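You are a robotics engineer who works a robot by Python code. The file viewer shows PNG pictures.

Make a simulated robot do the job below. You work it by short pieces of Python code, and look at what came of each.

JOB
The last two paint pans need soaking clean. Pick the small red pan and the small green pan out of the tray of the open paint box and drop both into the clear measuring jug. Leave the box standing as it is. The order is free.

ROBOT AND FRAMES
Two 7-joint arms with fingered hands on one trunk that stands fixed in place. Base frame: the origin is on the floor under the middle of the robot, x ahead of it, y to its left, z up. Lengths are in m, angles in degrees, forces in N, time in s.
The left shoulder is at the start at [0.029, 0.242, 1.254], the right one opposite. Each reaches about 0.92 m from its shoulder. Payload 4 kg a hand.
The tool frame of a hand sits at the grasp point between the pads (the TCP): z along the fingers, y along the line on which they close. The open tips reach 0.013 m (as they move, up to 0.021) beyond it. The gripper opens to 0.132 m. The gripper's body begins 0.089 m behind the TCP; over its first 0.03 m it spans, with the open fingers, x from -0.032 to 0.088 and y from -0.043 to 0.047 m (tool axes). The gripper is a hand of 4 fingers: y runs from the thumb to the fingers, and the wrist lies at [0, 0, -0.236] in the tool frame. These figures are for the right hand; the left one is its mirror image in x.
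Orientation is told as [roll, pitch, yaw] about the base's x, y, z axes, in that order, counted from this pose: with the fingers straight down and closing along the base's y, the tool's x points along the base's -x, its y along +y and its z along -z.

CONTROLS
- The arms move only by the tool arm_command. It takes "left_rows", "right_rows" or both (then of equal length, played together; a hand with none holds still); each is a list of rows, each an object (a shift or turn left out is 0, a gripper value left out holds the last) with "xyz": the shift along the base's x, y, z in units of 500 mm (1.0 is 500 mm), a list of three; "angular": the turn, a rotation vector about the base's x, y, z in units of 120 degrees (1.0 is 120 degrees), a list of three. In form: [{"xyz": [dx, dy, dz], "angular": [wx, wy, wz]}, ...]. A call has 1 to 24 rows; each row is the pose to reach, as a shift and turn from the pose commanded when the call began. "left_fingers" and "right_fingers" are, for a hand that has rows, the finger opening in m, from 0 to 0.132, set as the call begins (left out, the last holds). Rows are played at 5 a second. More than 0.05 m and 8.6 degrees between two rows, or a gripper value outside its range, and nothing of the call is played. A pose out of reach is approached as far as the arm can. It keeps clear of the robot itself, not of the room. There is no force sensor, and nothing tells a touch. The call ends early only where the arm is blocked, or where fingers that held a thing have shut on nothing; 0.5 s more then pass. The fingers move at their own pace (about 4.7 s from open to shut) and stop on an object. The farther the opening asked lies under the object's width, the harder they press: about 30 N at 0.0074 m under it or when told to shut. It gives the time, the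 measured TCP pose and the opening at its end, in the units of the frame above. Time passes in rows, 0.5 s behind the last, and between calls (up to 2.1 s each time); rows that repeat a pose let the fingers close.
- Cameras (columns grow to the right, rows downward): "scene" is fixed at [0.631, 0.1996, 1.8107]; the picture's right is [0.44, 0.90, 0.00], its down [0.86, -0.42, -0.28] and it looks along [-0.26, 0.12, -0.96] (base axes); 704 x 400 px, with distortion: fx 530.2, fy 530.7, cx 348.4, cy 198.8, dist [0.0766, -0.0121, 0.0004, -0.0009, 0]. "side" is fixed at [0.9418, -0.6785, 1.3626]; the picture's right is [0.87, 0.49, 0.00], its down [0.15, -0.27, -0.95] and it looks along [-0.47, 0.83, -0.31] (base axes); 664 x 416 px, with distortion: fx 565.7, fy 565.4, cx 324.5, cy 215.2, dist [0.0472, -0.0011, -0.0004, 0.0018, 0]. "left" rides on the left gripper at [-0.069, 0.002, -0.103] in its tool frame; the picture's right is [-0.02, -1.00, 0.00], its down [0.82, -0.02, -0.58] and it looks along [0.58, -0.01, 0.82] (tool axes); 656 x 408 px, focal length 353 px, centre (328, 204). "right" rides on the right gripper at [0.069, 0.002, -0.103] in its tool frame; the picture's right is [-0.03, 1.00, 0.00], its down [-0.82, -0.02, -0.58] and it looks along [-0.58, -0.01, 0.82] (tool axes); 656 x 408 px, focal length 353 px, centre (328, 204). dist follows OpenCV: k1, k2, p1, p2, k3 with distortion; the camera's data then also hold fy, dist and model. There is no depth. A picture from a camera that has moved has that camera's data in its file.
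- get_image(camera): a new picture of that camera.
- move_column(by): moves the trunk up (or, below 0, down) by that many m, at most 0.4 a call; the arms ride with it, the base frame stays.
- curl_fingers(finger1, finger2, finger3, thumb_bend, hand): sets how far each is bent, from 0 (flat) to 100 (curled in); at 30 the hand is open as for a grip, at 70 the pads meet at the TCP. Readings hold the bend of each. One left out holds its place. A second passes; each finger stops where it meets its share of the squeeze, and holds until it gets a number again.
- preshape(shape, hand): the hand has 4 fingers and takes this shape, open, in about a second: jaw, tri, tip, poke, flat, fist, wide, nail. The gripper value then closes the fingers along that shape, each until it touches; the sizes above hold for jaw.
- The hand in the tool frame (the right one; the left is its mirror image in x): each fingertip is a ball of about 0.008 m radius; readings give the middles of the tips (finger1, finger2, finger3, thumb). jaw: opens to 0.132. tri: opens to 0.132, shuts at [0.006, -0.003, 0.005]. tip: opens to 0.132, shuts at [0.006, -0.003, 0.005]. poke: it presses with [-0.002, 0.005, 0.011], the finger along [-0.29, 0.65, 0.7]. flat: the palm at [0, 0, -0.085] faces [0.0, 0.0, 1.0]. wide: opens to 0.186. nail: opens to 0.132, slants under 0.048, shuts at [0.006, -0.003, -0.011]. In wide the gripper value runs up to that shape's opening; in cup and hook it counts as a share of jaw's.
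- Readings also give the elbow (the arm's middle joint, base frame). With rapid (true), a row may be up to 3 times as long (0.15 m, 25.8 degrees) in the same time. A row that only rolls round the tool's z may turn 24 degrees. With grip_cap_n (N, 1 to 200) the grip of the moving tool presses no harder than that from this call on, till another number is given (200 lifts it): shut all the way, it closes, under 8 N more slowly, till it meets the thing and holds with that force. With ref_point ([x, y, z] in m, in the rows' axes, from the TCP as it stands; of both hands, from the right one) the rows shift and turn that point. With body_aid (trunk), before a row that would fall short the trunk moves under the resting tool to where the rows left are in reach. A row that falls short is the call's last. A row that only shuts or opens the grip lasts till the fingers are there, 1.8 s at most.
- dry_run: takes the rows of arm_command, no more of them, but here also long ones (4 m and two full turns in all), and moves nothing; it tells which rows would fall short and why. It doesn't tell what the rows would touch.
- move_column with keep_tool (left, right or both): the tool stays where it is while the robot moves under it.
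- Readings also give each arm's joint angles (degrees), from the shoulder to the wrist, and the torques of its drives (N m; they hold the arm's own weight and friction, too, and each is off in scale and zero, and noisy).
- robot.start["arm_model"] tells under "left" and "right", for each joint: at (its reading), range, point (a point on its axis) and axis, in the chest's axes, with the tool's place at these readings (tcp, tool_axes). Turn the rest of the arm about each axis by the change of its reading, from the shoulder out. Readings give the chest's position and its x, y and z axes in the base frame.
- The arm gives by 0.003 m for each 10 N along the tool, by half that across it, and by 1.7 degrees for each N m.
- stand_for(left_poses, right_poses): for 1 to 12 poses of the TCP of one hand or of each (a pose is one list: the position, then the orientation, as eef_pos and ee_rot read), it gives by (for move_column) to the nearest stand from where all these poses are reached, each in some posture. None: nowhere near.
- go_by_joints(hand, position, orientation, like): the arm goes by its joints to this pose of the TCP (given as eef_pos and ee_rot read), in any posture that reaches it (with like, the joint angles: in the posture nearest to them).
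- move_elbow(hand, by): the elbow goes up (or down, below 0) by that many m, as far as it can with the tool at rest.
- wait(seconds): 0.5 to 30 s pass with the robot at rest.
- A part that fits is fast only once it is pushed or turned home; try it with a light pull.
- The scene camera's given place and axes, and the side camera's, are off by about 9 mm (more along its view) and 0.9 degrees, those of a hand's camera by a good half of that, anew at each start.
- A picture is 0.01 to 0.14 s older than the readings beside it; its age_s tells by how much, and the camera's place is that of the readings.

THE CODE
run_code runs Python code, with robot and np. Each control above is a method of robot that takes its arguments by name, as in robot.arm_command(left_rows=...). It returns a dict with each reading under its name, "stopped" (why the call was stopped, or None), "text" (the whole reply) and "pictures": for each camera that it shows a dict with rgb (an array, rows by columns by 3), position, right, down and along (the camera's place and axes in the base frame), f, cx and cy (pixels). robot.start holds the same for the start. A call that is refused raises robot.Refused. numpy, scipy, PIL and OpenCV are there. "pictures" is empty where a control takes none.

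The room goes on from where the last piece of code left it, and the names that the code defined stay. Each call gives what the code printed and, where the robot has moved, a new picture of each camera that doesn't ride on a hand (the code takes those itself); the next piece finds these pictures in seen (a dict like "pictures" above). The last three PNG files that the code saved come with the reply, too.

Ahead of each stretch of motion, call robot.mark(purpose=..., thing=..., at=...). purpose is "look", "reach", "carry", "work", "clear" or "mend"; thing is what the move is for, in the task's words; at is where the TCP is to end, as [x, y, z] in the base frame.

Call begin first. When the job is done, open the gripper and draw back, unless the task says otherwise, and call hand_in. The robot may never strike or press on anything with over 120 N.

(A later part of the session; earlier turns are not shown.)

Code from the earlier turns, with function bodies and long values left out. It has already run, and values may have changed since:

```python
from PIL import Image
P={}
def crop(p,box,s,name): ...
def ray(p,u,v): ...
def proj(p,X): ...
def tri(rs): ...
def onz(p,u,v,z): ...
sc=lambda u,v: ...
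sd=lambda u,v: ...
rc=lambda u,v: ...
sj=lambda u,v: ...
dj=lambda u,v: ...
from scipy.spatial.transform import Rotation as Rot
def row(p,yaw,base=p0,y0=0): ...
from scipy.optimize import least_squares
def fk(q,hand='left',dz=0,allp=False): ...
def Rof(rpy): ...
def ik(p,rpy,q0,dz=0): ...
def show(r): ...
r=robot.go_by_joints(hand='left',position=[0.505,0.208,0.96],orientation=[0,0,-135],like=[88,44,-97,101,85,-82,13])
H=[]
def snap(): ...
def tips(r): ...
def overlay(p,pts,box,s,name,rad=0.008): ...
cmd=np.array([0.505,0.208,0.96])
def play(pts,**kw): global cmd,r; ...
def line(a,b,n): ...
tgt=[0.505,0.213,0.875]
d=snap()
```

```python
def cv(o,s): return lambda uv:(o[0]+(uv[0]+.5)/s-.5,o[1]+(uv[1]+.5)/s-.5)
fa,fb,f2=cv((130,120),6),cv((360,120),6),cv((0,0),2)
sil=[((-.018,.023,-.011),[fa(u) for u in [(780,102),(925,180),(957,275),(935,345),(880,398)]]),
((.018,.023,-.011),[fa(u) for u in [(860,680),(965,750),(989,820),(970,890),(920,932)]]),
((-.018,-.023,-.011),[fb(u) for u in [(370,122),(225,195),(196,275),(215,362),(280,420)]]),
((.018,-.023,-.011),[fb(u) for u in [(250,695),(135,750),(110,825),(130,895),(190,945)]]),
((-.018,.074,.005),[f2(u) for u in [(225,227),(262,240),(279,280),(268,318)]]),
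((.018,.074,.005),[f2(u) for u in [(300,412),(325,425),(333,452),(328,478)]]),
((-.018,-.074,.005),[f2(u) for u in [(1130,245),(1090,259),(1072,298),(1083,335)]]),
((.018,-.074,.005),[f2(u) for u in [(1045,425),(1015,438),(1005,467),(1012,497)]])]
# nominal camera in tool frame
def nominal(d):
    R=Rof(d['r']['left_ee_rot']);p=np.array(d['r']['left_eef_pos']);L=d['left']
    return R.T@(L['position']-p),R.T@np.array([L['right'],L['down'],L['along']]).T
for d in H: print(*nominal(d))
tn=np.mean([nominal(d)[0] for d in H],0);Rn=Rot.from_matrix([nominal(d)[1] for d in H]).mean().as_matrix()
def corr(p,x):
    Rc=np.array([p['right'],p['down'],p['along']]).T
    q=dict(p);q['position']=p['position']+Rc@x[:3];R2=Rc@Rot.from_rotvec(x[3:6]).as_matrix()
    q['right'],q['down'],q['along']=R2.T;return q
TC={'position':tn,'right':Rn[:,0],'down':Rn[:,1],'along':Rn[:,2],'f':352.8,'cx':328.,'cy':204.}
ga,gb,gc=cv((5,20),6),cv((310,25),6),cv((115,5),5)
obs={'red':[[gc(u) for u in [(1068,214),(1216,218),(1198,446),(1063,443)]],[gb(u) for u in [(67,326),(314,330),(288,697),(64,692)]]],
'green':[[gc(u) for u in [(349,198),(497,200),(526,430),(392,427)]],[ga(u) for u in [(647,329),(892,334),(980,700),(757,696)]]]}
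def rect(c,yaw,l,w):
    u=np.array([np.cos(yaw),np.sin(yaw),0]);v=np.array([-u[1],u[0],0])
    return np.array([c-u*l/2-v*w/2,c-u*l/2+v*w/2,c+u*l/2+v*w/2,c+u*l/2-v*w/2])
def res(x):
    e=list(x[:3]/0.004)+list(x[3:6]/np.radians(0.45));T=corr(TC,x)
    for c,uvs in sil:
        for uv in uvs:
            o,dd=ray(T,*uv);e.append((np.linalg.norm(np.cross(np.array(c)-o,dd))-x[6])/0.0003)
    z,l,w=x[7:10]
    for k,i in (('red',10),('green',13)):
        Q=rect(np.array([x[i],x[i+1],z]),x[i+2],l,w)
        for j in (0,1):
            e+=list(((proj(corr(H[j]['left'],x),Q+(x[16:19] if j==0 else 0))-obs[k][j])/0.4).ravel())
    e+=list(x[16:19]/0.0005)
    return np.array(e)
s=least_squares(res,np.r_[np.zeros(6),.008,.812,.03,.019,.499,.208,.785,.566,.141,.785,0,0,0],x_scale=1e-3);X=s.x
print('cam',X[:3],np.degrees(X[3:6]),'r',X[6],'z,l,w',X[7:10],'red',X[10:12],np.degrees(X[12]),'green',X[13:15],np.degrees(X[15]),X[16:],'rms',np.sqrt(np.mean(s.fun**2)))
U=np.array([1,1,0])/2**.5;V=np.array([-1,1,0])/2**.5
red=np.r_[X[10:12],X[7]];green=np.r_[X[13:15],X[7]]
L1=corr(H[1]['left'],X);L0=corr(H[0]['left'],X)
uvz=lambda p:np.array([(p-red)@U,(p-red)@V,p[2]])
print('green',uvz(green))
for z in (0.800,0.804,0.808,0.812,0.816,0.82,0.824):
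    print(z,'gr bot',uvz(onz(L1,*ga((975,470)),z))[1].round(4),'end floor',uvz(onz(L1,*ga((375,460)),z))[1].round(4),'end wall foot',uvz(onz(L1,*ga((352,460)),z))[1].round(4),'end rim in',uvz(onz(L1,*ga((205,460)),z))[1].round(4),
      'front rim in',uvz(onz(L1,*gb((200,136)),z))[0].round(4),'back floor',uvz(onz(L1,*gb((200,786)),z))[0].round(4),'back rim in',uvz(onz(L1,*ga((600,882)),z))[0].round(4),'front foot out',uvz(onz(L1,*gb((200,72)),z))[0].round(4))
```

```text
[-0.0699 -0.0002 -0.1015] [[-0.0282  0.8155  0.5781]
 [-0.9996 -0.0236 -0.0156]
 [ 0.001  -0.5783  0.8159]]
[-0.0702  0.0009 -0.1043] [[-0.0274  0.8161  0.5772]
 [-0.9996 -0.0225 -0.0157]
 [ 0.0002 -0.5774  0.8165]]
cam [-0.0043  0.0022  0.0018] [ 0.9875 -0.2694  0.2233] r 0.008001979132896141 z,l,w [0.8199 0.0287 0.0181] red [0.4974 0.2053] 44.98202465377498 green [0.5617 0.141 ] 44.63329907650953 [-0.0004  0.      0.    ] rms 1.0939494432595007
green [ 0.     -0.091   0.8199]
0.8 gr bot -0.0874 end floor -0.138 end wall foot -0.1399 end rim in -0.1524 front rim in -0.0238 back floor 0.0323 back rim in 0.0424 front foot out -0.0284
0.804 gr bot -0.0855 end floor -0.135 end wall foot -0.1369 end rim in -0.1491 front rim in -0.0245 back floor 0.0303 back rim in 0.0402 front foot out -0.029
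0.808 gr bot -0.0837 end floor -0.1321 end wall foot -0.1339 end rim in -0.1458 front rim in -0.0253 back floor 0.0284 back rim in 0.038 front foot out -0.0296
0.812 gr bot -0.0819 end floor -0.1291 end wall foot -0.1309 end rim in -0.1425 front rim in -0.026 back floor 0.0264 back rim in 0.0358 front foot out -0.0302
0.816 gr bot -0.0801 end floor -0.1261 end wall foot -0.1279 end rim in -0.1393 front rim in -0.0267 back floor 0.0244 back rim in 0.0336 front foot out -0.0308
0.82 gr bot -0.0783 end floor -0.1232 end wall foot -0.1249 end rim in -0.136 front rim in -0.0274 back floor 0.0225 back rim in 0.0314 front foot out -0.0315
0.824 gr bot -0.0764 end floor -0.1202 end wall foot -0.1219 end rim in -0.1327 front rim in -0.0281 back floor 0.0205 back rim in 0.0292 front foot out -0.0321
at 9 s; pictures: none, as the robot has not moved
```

```python
H[0]['cmd']=np.array([0.505,0.208,0.96]);H[1]['cmd']=cmd.copy()
def camat(p,x,rpy=(0,0,-135)):
    T=corr(TC,x);R=Rof(rpy);q=dict(T);q['position']=p+R@T['position']
    for k in ('right','down','along'): q[k]=R@T[k]
    return q
def res(x):
    e=list(x[:3]/0.004)+list(x[3:6]/np.radians(0.45));T=corr(TC,x)
    for c,uvs in sil:
        for uv in uvs:
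            o,dd=ray(T,*uv);e.append((np.linalg.norm(np.cross(np.array(c)-o,dd))-x[6])/0.0003)
    z,l,w=x[7:10]
    for k,i in (('red',10),('green',13)):
        Q=rect(np.array([x[i],x[i+1],z]),x[i+2],l,w)
        for j in (0,1):
            e+=list(((proj(camat(H[j]['cmd'],x),Q+(x[16:19] if j==0 else 0))-obs[k][j])/0.4).ravel())
    e+=list(x[16:19]/0.0005)
    return np.array(e)
s=least_squares(res,X,x_scale=1e-3);X=s.x
print('cam',X[:3],np.degrees(X[3:6]),'r',X[6],'z,l,w',X[7:10],'red',X[10:12],np.degrees(X[12]),'green',X[13:15],np.degrees(X[15]),X[16:],'rms',np.sqrt(np.mean(s.fun**2)))
print(s.fun.round(1))
red=np.r_[X[10:12],X[7]];green=np.r_[X[13:15],X[7]]
L1=camat(H[1]['cmd'],X)
print('green',uvz(green))
for z in (0.800,0.804,0.808,0.812,0.816,0.82,0.824):
    print(z,'gr bot',uvz(onz(L1,*ga((975,470)),z))[1].round(4),'end floor',uvz(onz(L1,*ga((375,460)),z))[1].round(4),'end wall foot',uvz(onz(L1,*ga((352,460)),z))[1].round(4),'end rim in',uvz(onz(L1,*ga((205,460)),z))[1].round(4),
      'front rim in',uvz(onz(L1,*gb((200,136)),z))[0].round(4),'back floor',uvz(onz(L1,*gb((200,786)),z))[0].round(4),'back rim in',uvz(onz(L1,*ga((600,882)),z))[0].round(4),'front foot out',uvz(onz(L1,*gb((200,72)),z))[0].round(4))
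print(proj(P['side'],[red,green]),sd(336,465),sd(467,665))
```

```text
cam [-0.0043  0.0018  0.0018] [ 0.7643 -0.2537  0.2252] r 0.008006673621861308 z,l,w [0.8137 0.0297 0.0187] red [0.4974 0.2084] 45.00104882734873 green [0.564  0.1419] 44.49420579897117 [-0.0006 -0.0006 -0.    ] rms 1.123125026134283
[-1.1  0.4  0.5  1.7 -0.6  0.5  0.4 -0.8 -0.4 -1.1 -2.   0.2 -0.3  1.
  1.2 -0.4  0.4 -0.3 -0.9 -1.5 -2.5  0.   0.8  0.8  0.1 -1.6  0.1  0.5
 -2.1  1.6 -0.9  0.3 -0.4  3.   1.1  0.6 -2.   1.3 -0.6  0.  -0.1  4.7
  1.1  0.6 -1.8  0.3 -0.  -0.4  1.1 -0.4  0.1 -0.1  0.2  0.7 -0.3 -0.5
 -0.2 -0.4  0.6 -0.4 -1.5  1.   0.2  0.3  0.3 -0.3 -1.7 -1.3  0.9 -0.
  1.4  1.1 -0.2  0.  -1.2 -1.1 -0. ]
green [ 0.     -0.0942  0.8137]
0.8 gr bot -0.0872 end floor -0.1376 end wall foot -0.1395 end rim in -0.1519 front rim in -0.0259 back floor 0.0303 back rim in 0.0403 front foot out -0.0304
0.804 gr bot -0.0854 end floor -0.1346 end wall foot -0.1365 end rim in -0.1486 front rim in -0.0266 back floor 0.0282 back rim in 0.0381 front foot out -0.0311
0.808 gr bot -0.0836 end floor -0.1317 end wall foot -0.1335 end rim in -0.1454 front rim in -0.0274 back floor 0.0262 back rim in 0.0358 front foot out -0.0317
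0.812 gr bot -0.0818 end floor -0.1287 end wall foot -0.1305 end rim in -0.1421 front rim in -0.0281 back floor 0.0242 back rim in 0.0336 front foot out -0.0323
0.816 gr bot -0.08 end floor -0.1258 end wall foot -0.1275 end rim in -0.1388 front rim in -0.0288 back floor 0.0222 back rim in 0.0314 front foot out -0.033
0.82 gr bot -0.0782 end floor -0.1228 end wall foot -0.1245 end rim in -0.1355 front rim in -0.0296 back floor 0.0202 back rim in 0.0291 front foot out -0.0336
0.824 gr bot -0.0763 end floor -0.1199 end wall foot -0.1216 end rim in -0.1323 front rim in -0.0303 back floor 0.0182 back rim in 0.0269 front foot out -0.0343
[[350.532  327.0681]
 [366.6707 352.0033]] (351.5625, 327.6875) (367.9375, 352.6875)
at 9 s; pictures: none, as the robot has not moved
```

```python
T=corr(TC,X)
def pair(a,b):
    o1,d1=ray(T,*a);o2,d2=ray(T,*b)
    return tri([(o1+[0.018,0,0],d1),(o2-[0.018,0,0],d2)])
print('nail',pair(fa((882,120)),fa((928,685))),pair(fb((248,150)),fb((165,697))))
print('knuckle cap',pair(fa((271,170)),fa((438,794))),pair(fb((898,194)),fb((673,823))))
print('knuckle face',pair(fa((270,183)),fa((440,808))),pair(fb((893,207)),fb((671,834))))
```

```text
nail (array([-0.0056,  0.0188, -0.0055]), [0.0003, 0.0003]) (array([-0.0039, -0.0185, -0.0034]), [0.0, 0.0])
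knuckle cap (array([-0.0091,  0.0429, -0.0196]), [0.0003, 0.0003]) (array([-0.0108, -0.0417, -0.0214]), [0.0002, 0.0002])
knuckle face (array([-0.009 ,  0.0426, -0.0205]), [0.0004, 0.0004]) (array([-0.0103, -0.0416, -0.0217]), [0.0001, 0.0001])
at 9 s; pictures: none, as the robot has not moved
```

```python
tgt=[0.4976,0.2086,0.821]
robot.mark(purpose='reach',thing='small red pan',at=[0.4976,0.2086,0.802])
play(line(cmd,tgt,6))
def look(box=(310,250,410,380)):
    global d
    d=snap();d['cmd']=cmd.copy()
    crop(d['left'],(0,0,656,408),2,'a.png')
    crop(d['side'],box,8,'b.png')
    crop(d['right'],(360,30,560,200),5,'c.png')
look()
```

```text
{'stopped': None, 'time': 10.6, 'left_eef_pos': [0.4974, 0.2094, 0.8204], 'left_ee_rot': [0.0, -0.2, -135.0], 'left_width': 0.0302, 'left_shape': 'nail', 'left_bend': [66.0, 66.0, 66.0, 51.0], 'left_fingertips': [[-0.0184, 0.0228, -0.0113], [0.0172, 0.0227, -0.0109], [0.018, -0.0233, -0.011], [-0.0172, -0.0226, -0.0108]], 'left_joint angles': [74.9, 40.8, -98.1, 94.0, 75.3, -72.0, 11.5], 'left_joint torques': [21.36, 0.16, 8.22, 1.72, 0.04, 0.08, -0.33], 'left_elbow': [0.3036, 0.451, 1.1666], 'chest position': [0.0101, -0.0002, 1.2526]}
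cmd [0.4976 0.2086 0.821 ]
at 11 s; pictures: scene, side, a.png, b.png, c.png
```

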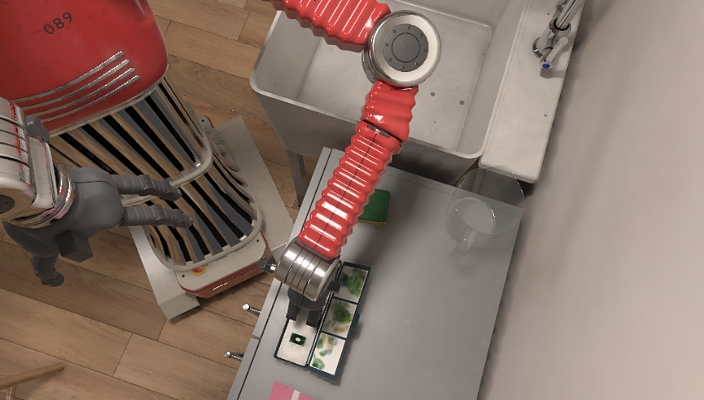

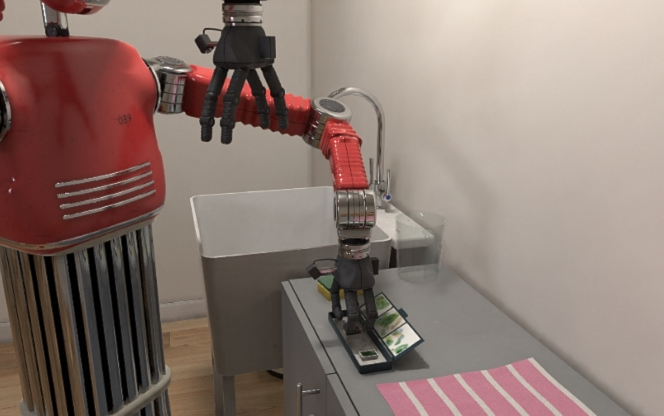

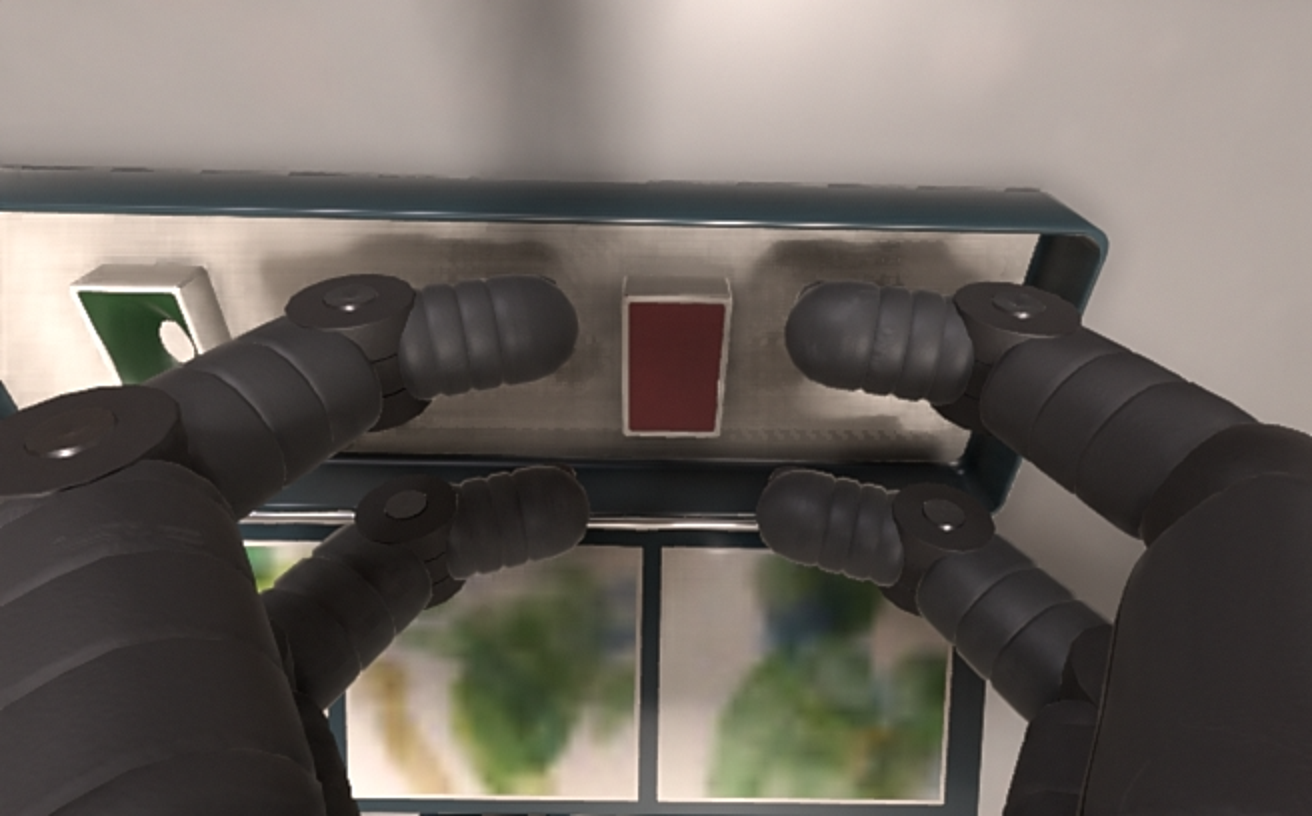

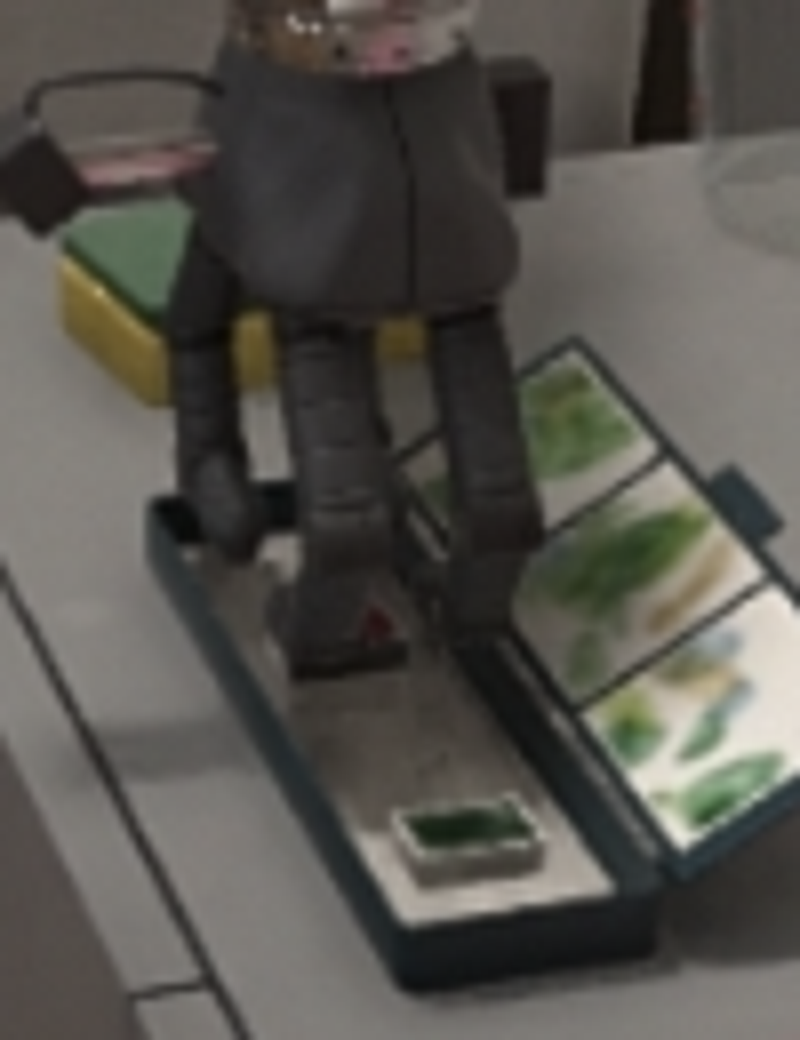

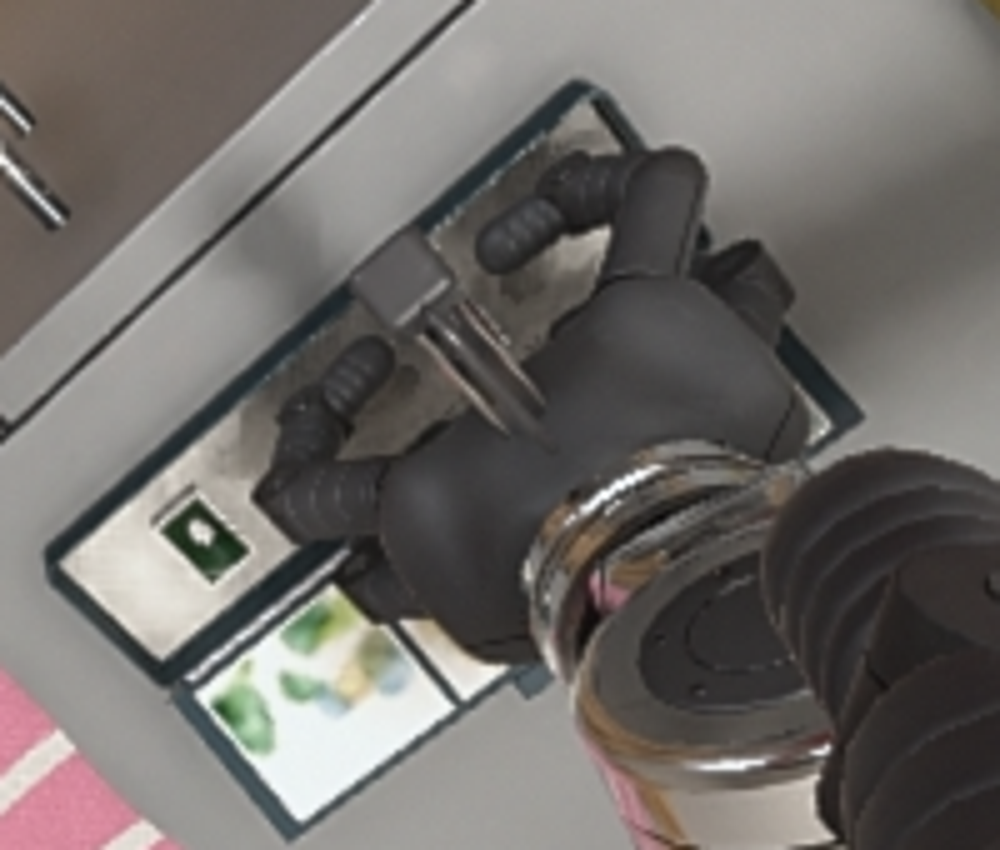

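```python
L2=camat(cmd,X)
print((proj(L2,rect(red,X[12],X[8],X[9]))+.5)*2-.5)
print((proj(L2,rect(green,X[15],X[8],X[9]))+.5)*2-.5)
o_red=[f2(u) for u in [(622.5,294.5),(733,297),(720,437),(622.5,435)]]
o_gr=[f2(u) for u in [(70,285),(178,287)]]
def f(dx): return np.r_[(proj(L2,rect(red+dx,X[12],X[8],X[9]))-o_red).ravel(),(proj(L2,rect(green+dx,X[15],X[8],X[9]))[:2]-o_gr).ravel()]
s=least_squares(f,np.zeros(3),x_scale=1e-3);print(s.x,s.fun.round(1),'off from tcp U,V,z',(red+s.x-cmd)@U,(red+s.x-cmd)@V,(red+s.x-cmd)[2])
for z in (0.801,0.803,0.805,0.807,0.817,0.819,0.821):
    print(z,'pan foot',(onz(L2,*f2((678,277)),z)-cmd)@U,'front rim in',(onz(L2,*f2((678,226)),z)-cmd)@U,'back floor',(onz(L2,*f2((678,461)),z)-cmd)@U)
```

```text
[[623.1082 295.5238]
 [732.8441 297.8269]
 [720.081  437.5155]
 [623.841  435.7043]]
[[ 65.0685 283.4276]
 [177.094  286.6742]
 [231.6974 428.7123]
 [133.6944 426.1801]]
[ 0.0003  0.0002 -0.0007] [ 0.2  0.5 -0.5  0.4 -0.3 -0.1  0.6 -0.  -0.8 -0.7  0.8 -0.1] off from tcp U,V,z 7.612437293637187e-05 -4.9139549103942124e-05 -0.008017571531817369
0.801 pan foot -0.01310320027218256 front rim in -0.0229043902622163 back floor 0.030799285248060446
0.803 pan foot -0.013991091423934026 front rim in -0.023632117991711082 back floor 0.02919397383064246
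0.805 pan foot -0.014878982575685469 front rim in -0.024359845721205784 back floor 0.027588662413224392
0.807 pan foot -0.015766873727436934 front rim in -0.025087573450700566 back floor 0.025983350995806405
0.817 pan foot -0.02020632948619422 front rim in -0.02872621209817424 back floor 0.01795679390871643
0.819 pan foot -0.021094220637945704 front rim in -0.029453939827668963 back floor 0.016351482491298443
0.821 pan foot -0.021982111789697164 front rim in -0.030181667557163727 back floor 0.014746171073880475
at 11 s; pictures: none, as the robot has not moved
```

```python
play(line(cmd,[0.4976,0.2086,0.8017],5))
look()
```

```text
{'stopped': None, 'time': 11.9, 'left_eef_pos': [0.4993, 0.2088, 0.801], 'left_ee_rot': [0.0, -0.2, -135.0], 'left_width': 0.0304, 'left_shape': 'nail', 'left_bend': [66.0, 66.0, 66.0, 51.0], 'left_fingertips': [[-0.0184, 0.0228, -0.0113], [0.0172, 0.0227, -0.0109], [0.018, -0.0233, -0.011], [-0.0172, -0.0226, -0.0108]], 'left_joint angles': [73.2, 39.8, -98.3, 92.1, 74.1, -70.5, 11.1], 'left_joint torques': [20.92, 0.77, 7.48, 2.0, 0.09, -0.04, -0.3], 'left_elbow': [0.3039, 0.4463, 1.1593], 'chest position': [0.01, -0.0003, 1.2527]}
cmd [0.4976 0.2086 0.8017]
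at 12 s; pictures: scene, side, a.png, b.png, c.png
```

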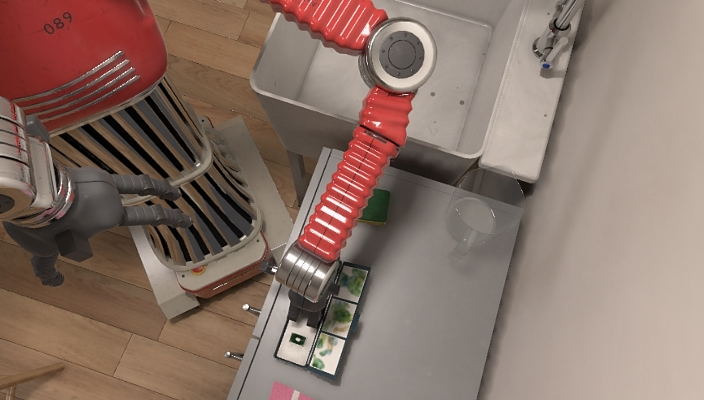

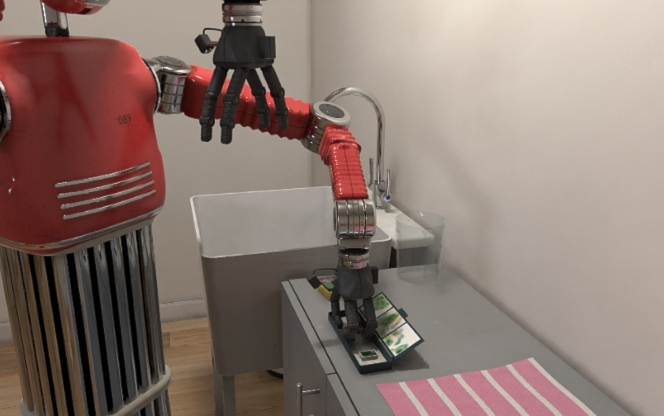

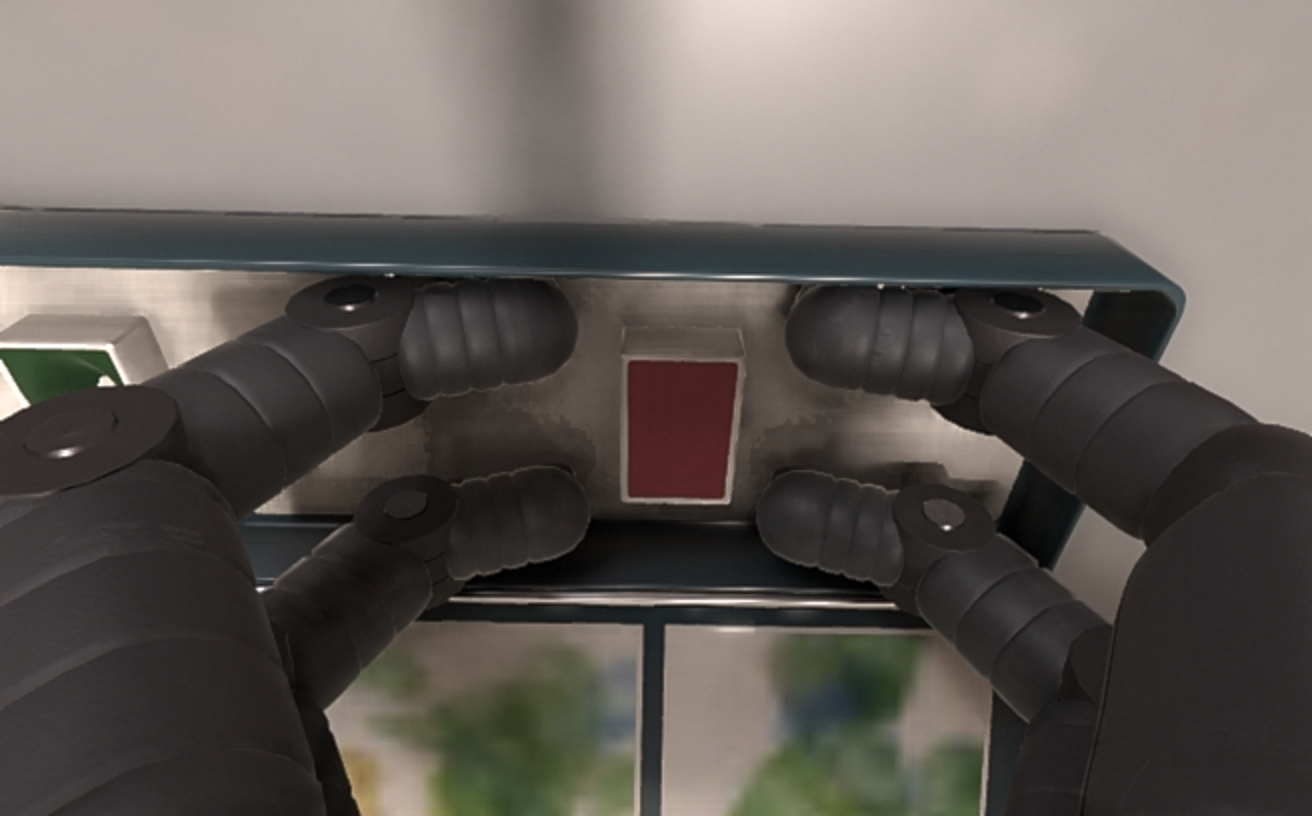

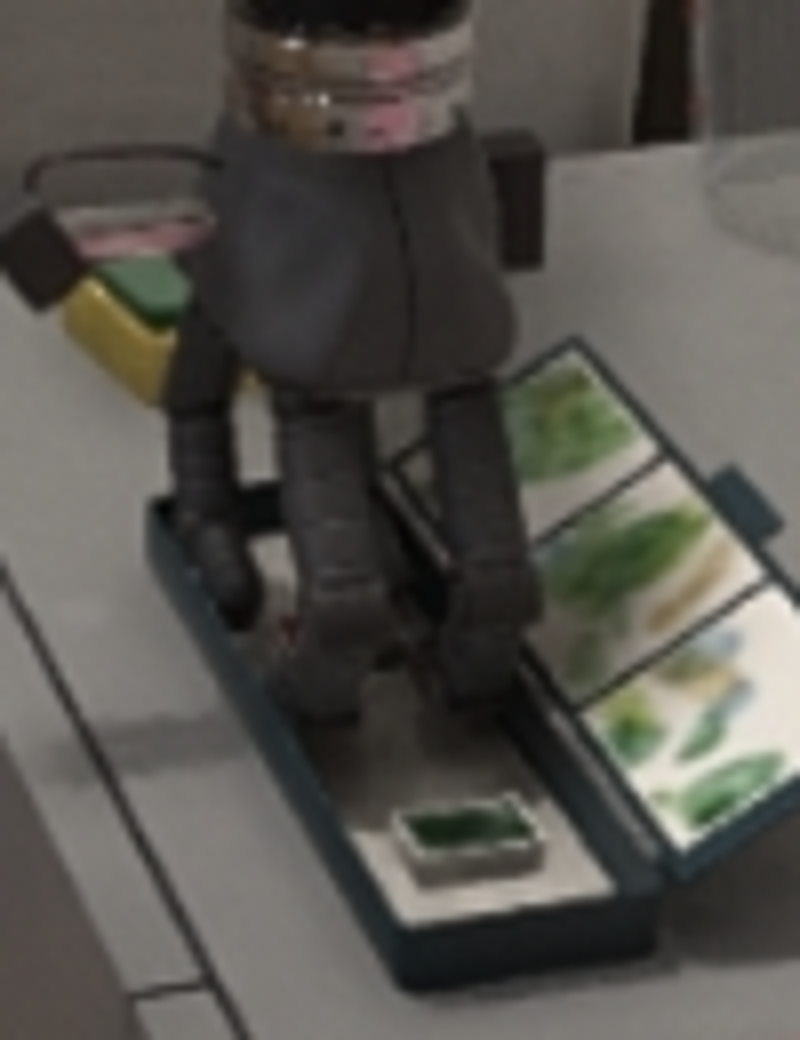

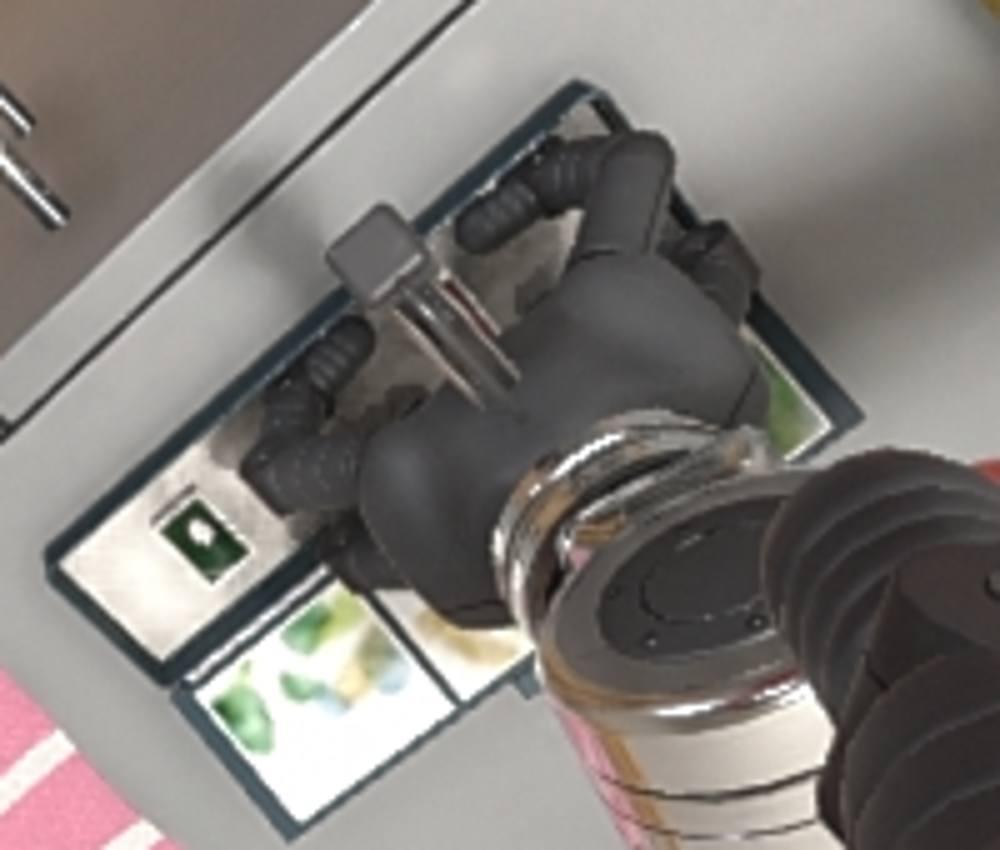

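```python
print((proj(camat(cmd,X),rect(red,X[12],X[8],X[9]))+.5)*2-.5)
g=[0.4976,0.2086,0.8009]
play([g]*6,left_fingers=0.0,grip_cap_n=5)
look()
```

```text
[[617.7575 352.4315]
 [744.2313 354.9743]
 [728.2092 505.044 ]
 [619.3323 503.1087]]
{'stopped': None, 'time': 14.1, 'left_eef_pos': [0.4983, 0.2085, 0.7999], 'left_ee_rot': [0.1, -0.1, -135.0], 'left_width': 0.0148, 'left_shape': 'nail', 'left_bend': [72.0, 72.0, 71.0, 54.0], 'left_fingertips': [[-0.0173, 0.0139, -0.0107], [0.0184, 0.0141, -0.0111], [0.0181, -0.0149, -0.0113], [-0.0176, -0.0169, -0.012]], 'left_joint angles': [73.1, 39.9, -98.4, 92.1, 74.0, -70.4, 11.2], 'left_joint torques': [19.4, 0.67, 6.89, 1.61, 0.26, -0.06, -0.32], 'left_elbow': [0.3039, 0.4463, 1.1593], 'chest position': [0.0099, -0.0002, 1.2527]}
cmd [0.4976 0.2086 0.8009]
at 14 s; pictures: scene, side, a.png, b.png, c.png
```

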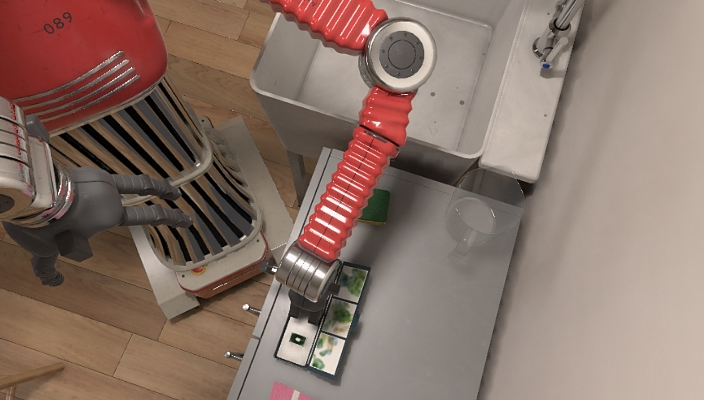

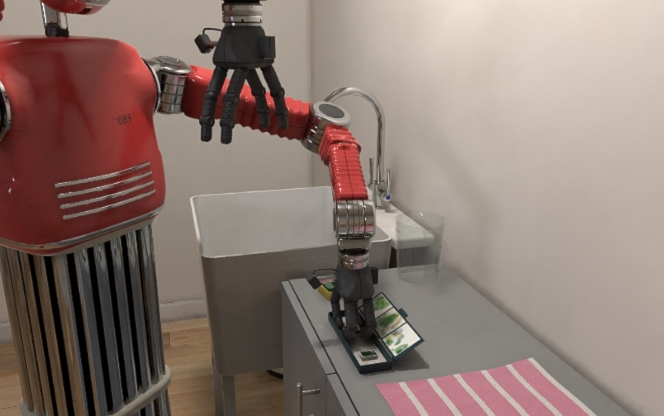

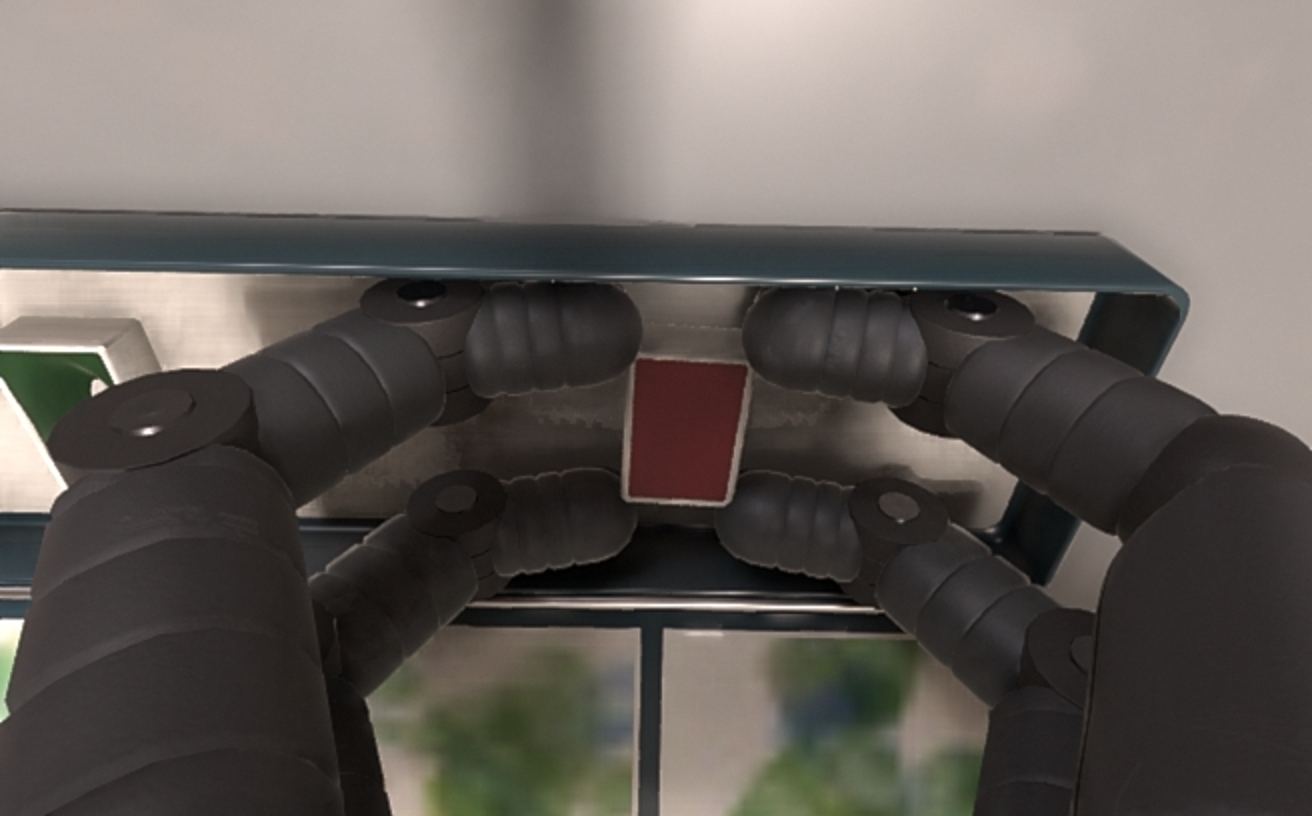

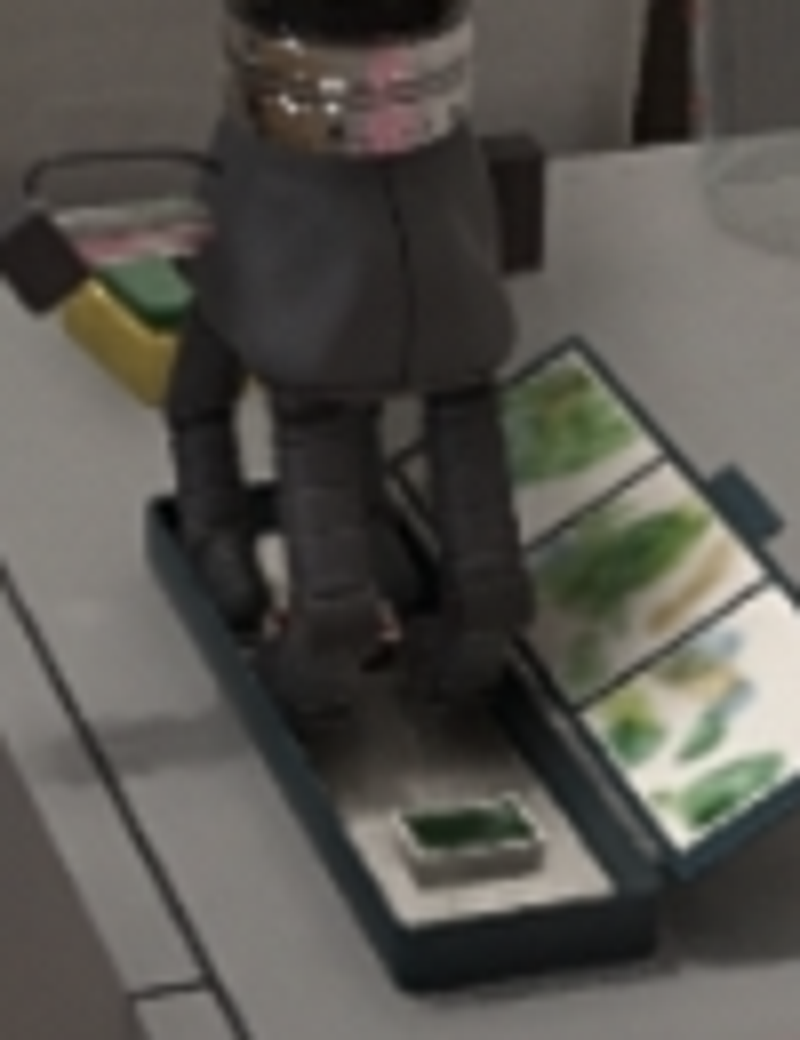

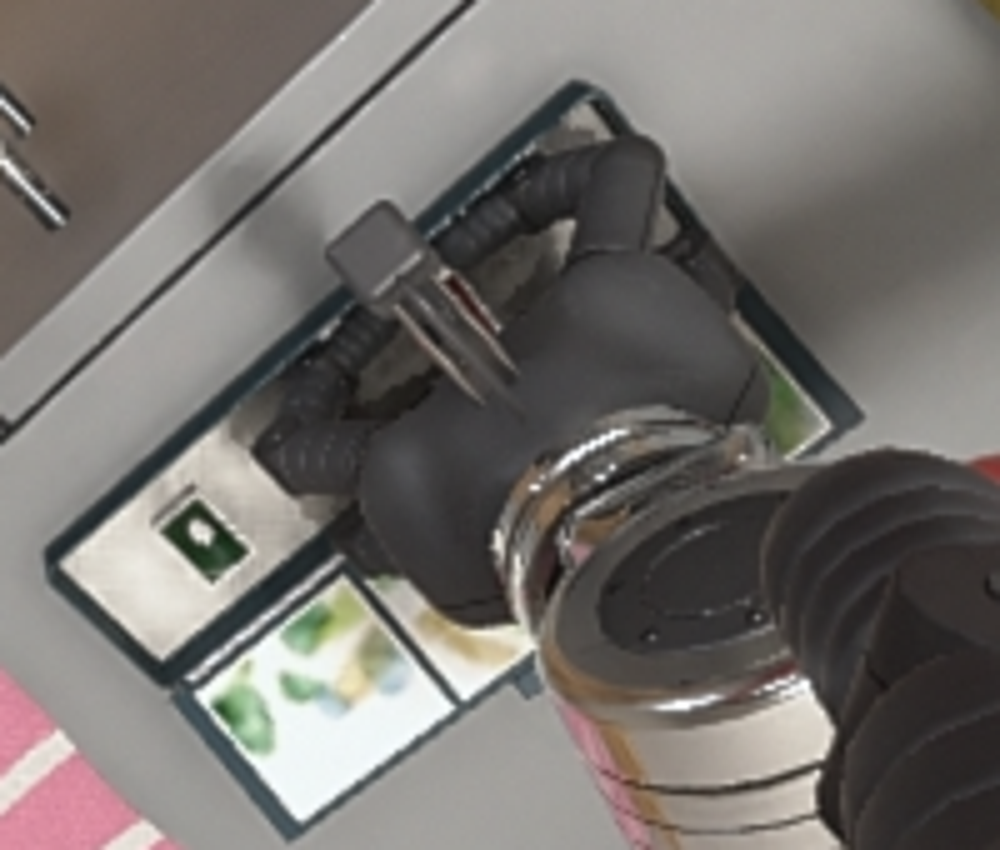

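```python
robot.mark(purpose='carry',thing='small red pan',at=[0.51,0.533,0.92])
play([cmd+[0,0,h] for h in (0.004,0.011,0.019,0.027,0.035,0.043,0.051)])
look()
```

```text
{'stopped': None, 'time': 15.9, 'left_eef_pos': [0.4971, 0.2097, 0.8515], 'left_ee_rot': [0.1, -0.2, -135.0], 'left_width': 0.0147, 'left_shape': 'nail', 'left_bend': [72.0, 72.0, 71.0, 54.0], 'left_fingertips': [[-0.0173, 0.0139, -0.0107], [0.0184, 0.0141, -0.0111], [0.0181, -0.0149, -0.0113], [-0.0182, -0.0173, -0.0108]], 'left_joint angles': [77.9, 42.2, -97.3, 97.0, 77.3, -74.7, 12.2], 'left_joint torques': [21.23, 0.52, 8.43, 1.44, 0.27, -0.15, -0.37], 'left_elbow': [0.3016, 0.4573, 1.1824], 'chest position': [0.0102, -0.0002, 1.2528]}
cmd [0.4976 0.2086 0.8519]
at 16 s; pictures: scene, side, a.png, b.png, c.png
```

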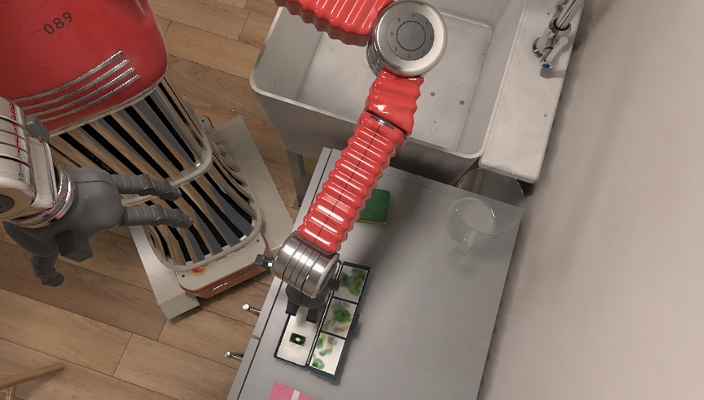

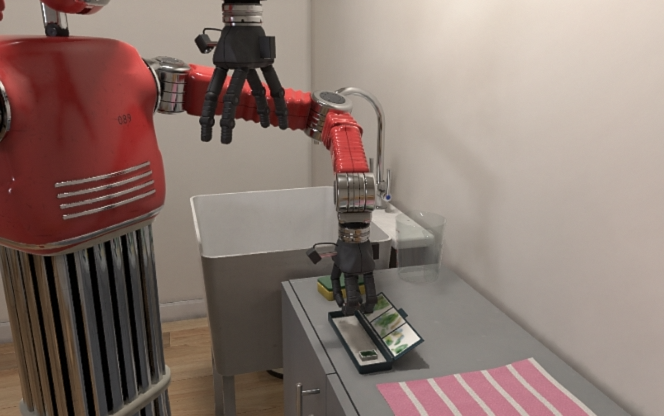

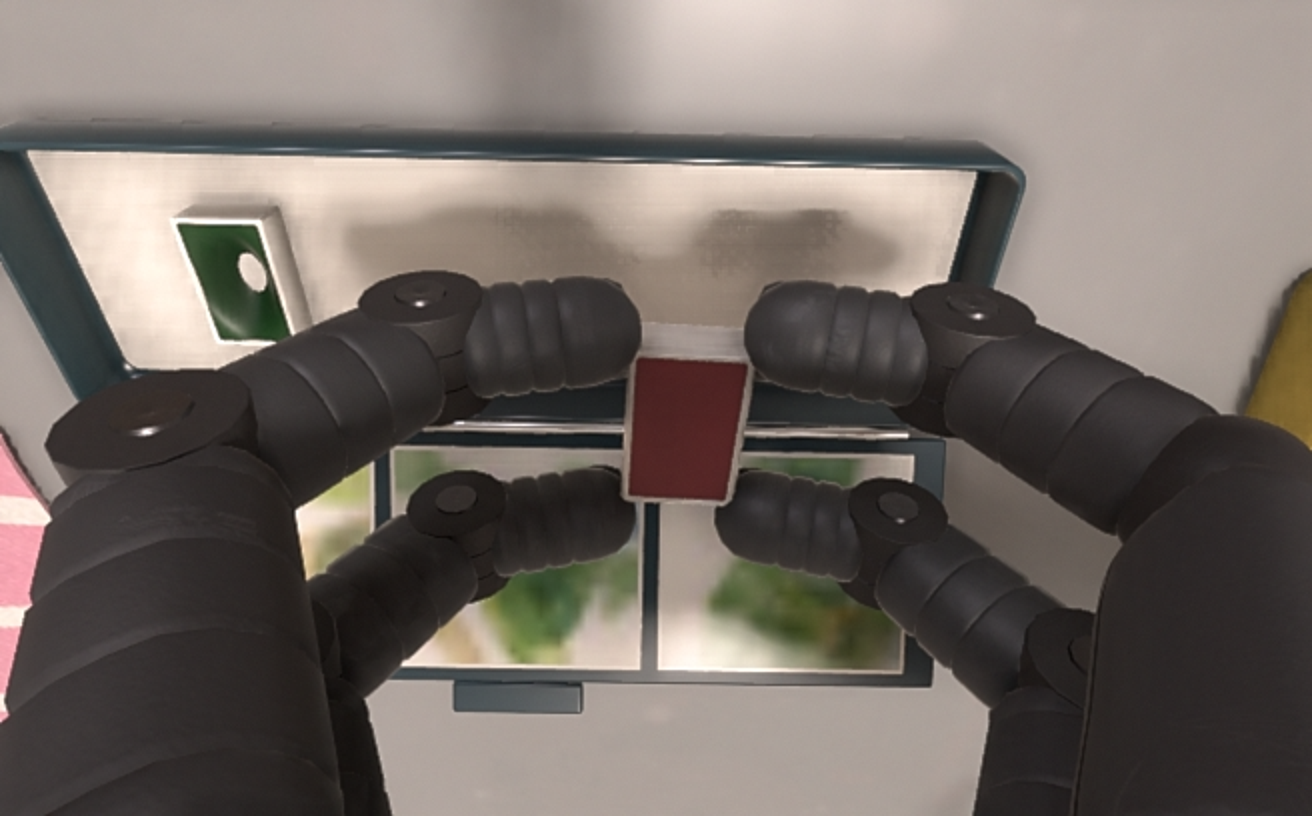

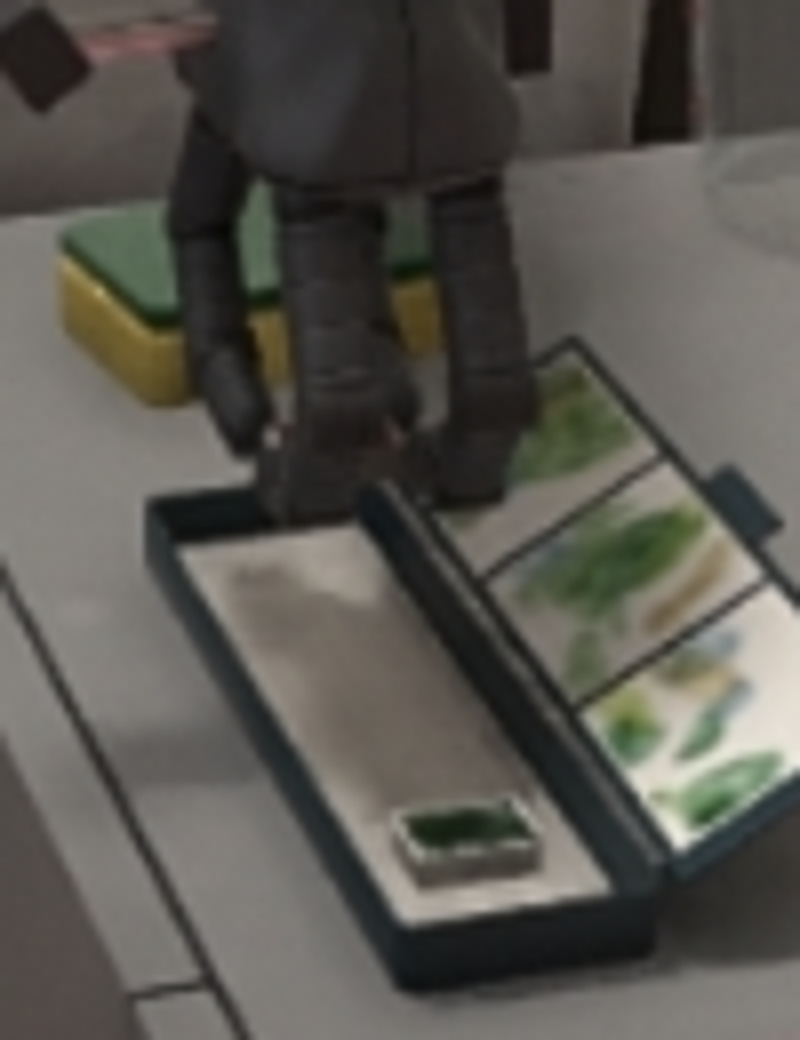

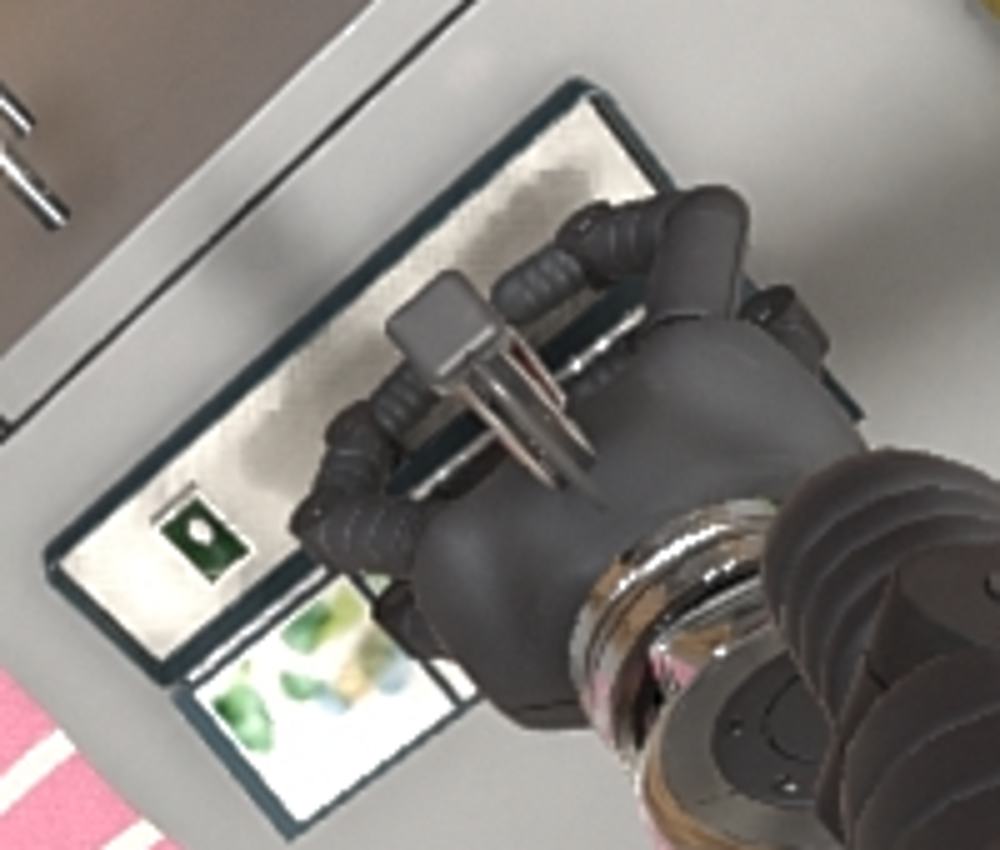

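```python
def bez(Pts,n):
    Pts=np.array(Pts,float);t=np.linspace(0,1,400)[:,None]
    C=(1-t)**3*Pts[0]+3*(1-t)**2*t*Pts[1]+3*(1-t)*t*t*Pts[2]+t**3*Pts[3]
    Ls=np.r_[0,np.cumsum(np.linalg.norm(np.diff(C,axis=0),axis=1))]
    s=np.linspace(0,1,n+1)[1:];s=s*s*(3-2*s)*Ls[-1]
    return [np.array([np.interp(x,Ls,C[:,k]) for k in range(3)]) for x in s]
def dry(pts): return robot.dry_run(left_rows=[{'xyz':[float(x) for x in (np.array(p)-cmd)/0.5]} for p in pts])['text']
pts=bez([cmd,[0.4976,0.215,1.0],[0.505,0.40,0.995],[0.509,0.535,0.972]],18)
print(np.array(pts));t=dry(pts);print(t)
if 'would fall short' not in t:
    play(pts)
    look((360,120,480,300))
    crop(d['scene'],(400,120,600,290),5,'c.png')
```

```text
[[0.4976 0.2088 0.8554]
 [0.4976 0.2097 0.8655]
 [0.4977 0.2125 0.881 ]
 [0.4979 0.219  0.9007]
 [0.4984 0.2311 0.9222]
 [0.4991 0.2502 0.9427]
 [0.5    0.2757 0.9594]
 [0.5011 0.3055 0.9713]
 [0.5023 0.3375 0.9789]
 [0.5035 0.3702 0.9829]
 [0.5046 0.4023 0.9842]
 [0.5057 0.4328 0.9836]
 [0.5066 0.4608 0.9817]
 [0.5075 0.4854 0.9792]
 [0.5081 0.5059 0.9765]
 [0.5086 0.5216 0.9742]
 [0.5089 0.5315 0.9726]
 [0.509  0.535  0.972 ]]
every row is in reach
left fingertips at the last pose, as now bent (base frame): [[0.506, 0.512, 0.983], [0.532, 0.538, 0.983], [0.511, 0.558, 0.983], [0.484, 0.534, 0.983]]
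{'stopped': 'stopped in row 14 (left hand): the held thing left the tool; the commanded pose is now the measured one', 'time': 18.9, 'left_eef_pos': [0.5079, 0.4683, 0.9812], 'left_ee_rot': [0.1, -0.1, -135.1], 'left_width': 0.0009, 'left_shape': 'nail', 'left_bend': [75.0, 75.0, 74.0, 60.0], 'left_fingertips': [[-0.0181, 0.0071, -0.0117], [0.0178, 0.0069, -0.0094], [0.0181, -0.0082, -0.0102], [-0.018, -0.0091, -0.0105]], 'left_joint angles': [90.0, 67.6, -92.6, 88.7, 89.4, -85.4, -23.9], 'left_joint torques': [16.95, -1.9, 8.88, 0.52, 0.04, -0.06, -0.3], 'left_elbow': [0.1909, 0.5567, 1.2445], 'chest position': [0.0101, 0.0016, 1.2526]}
cmd [0.509 0.535 0.972]
at 19 s; pictures: scene, side, a.png, b.png, c.png
```

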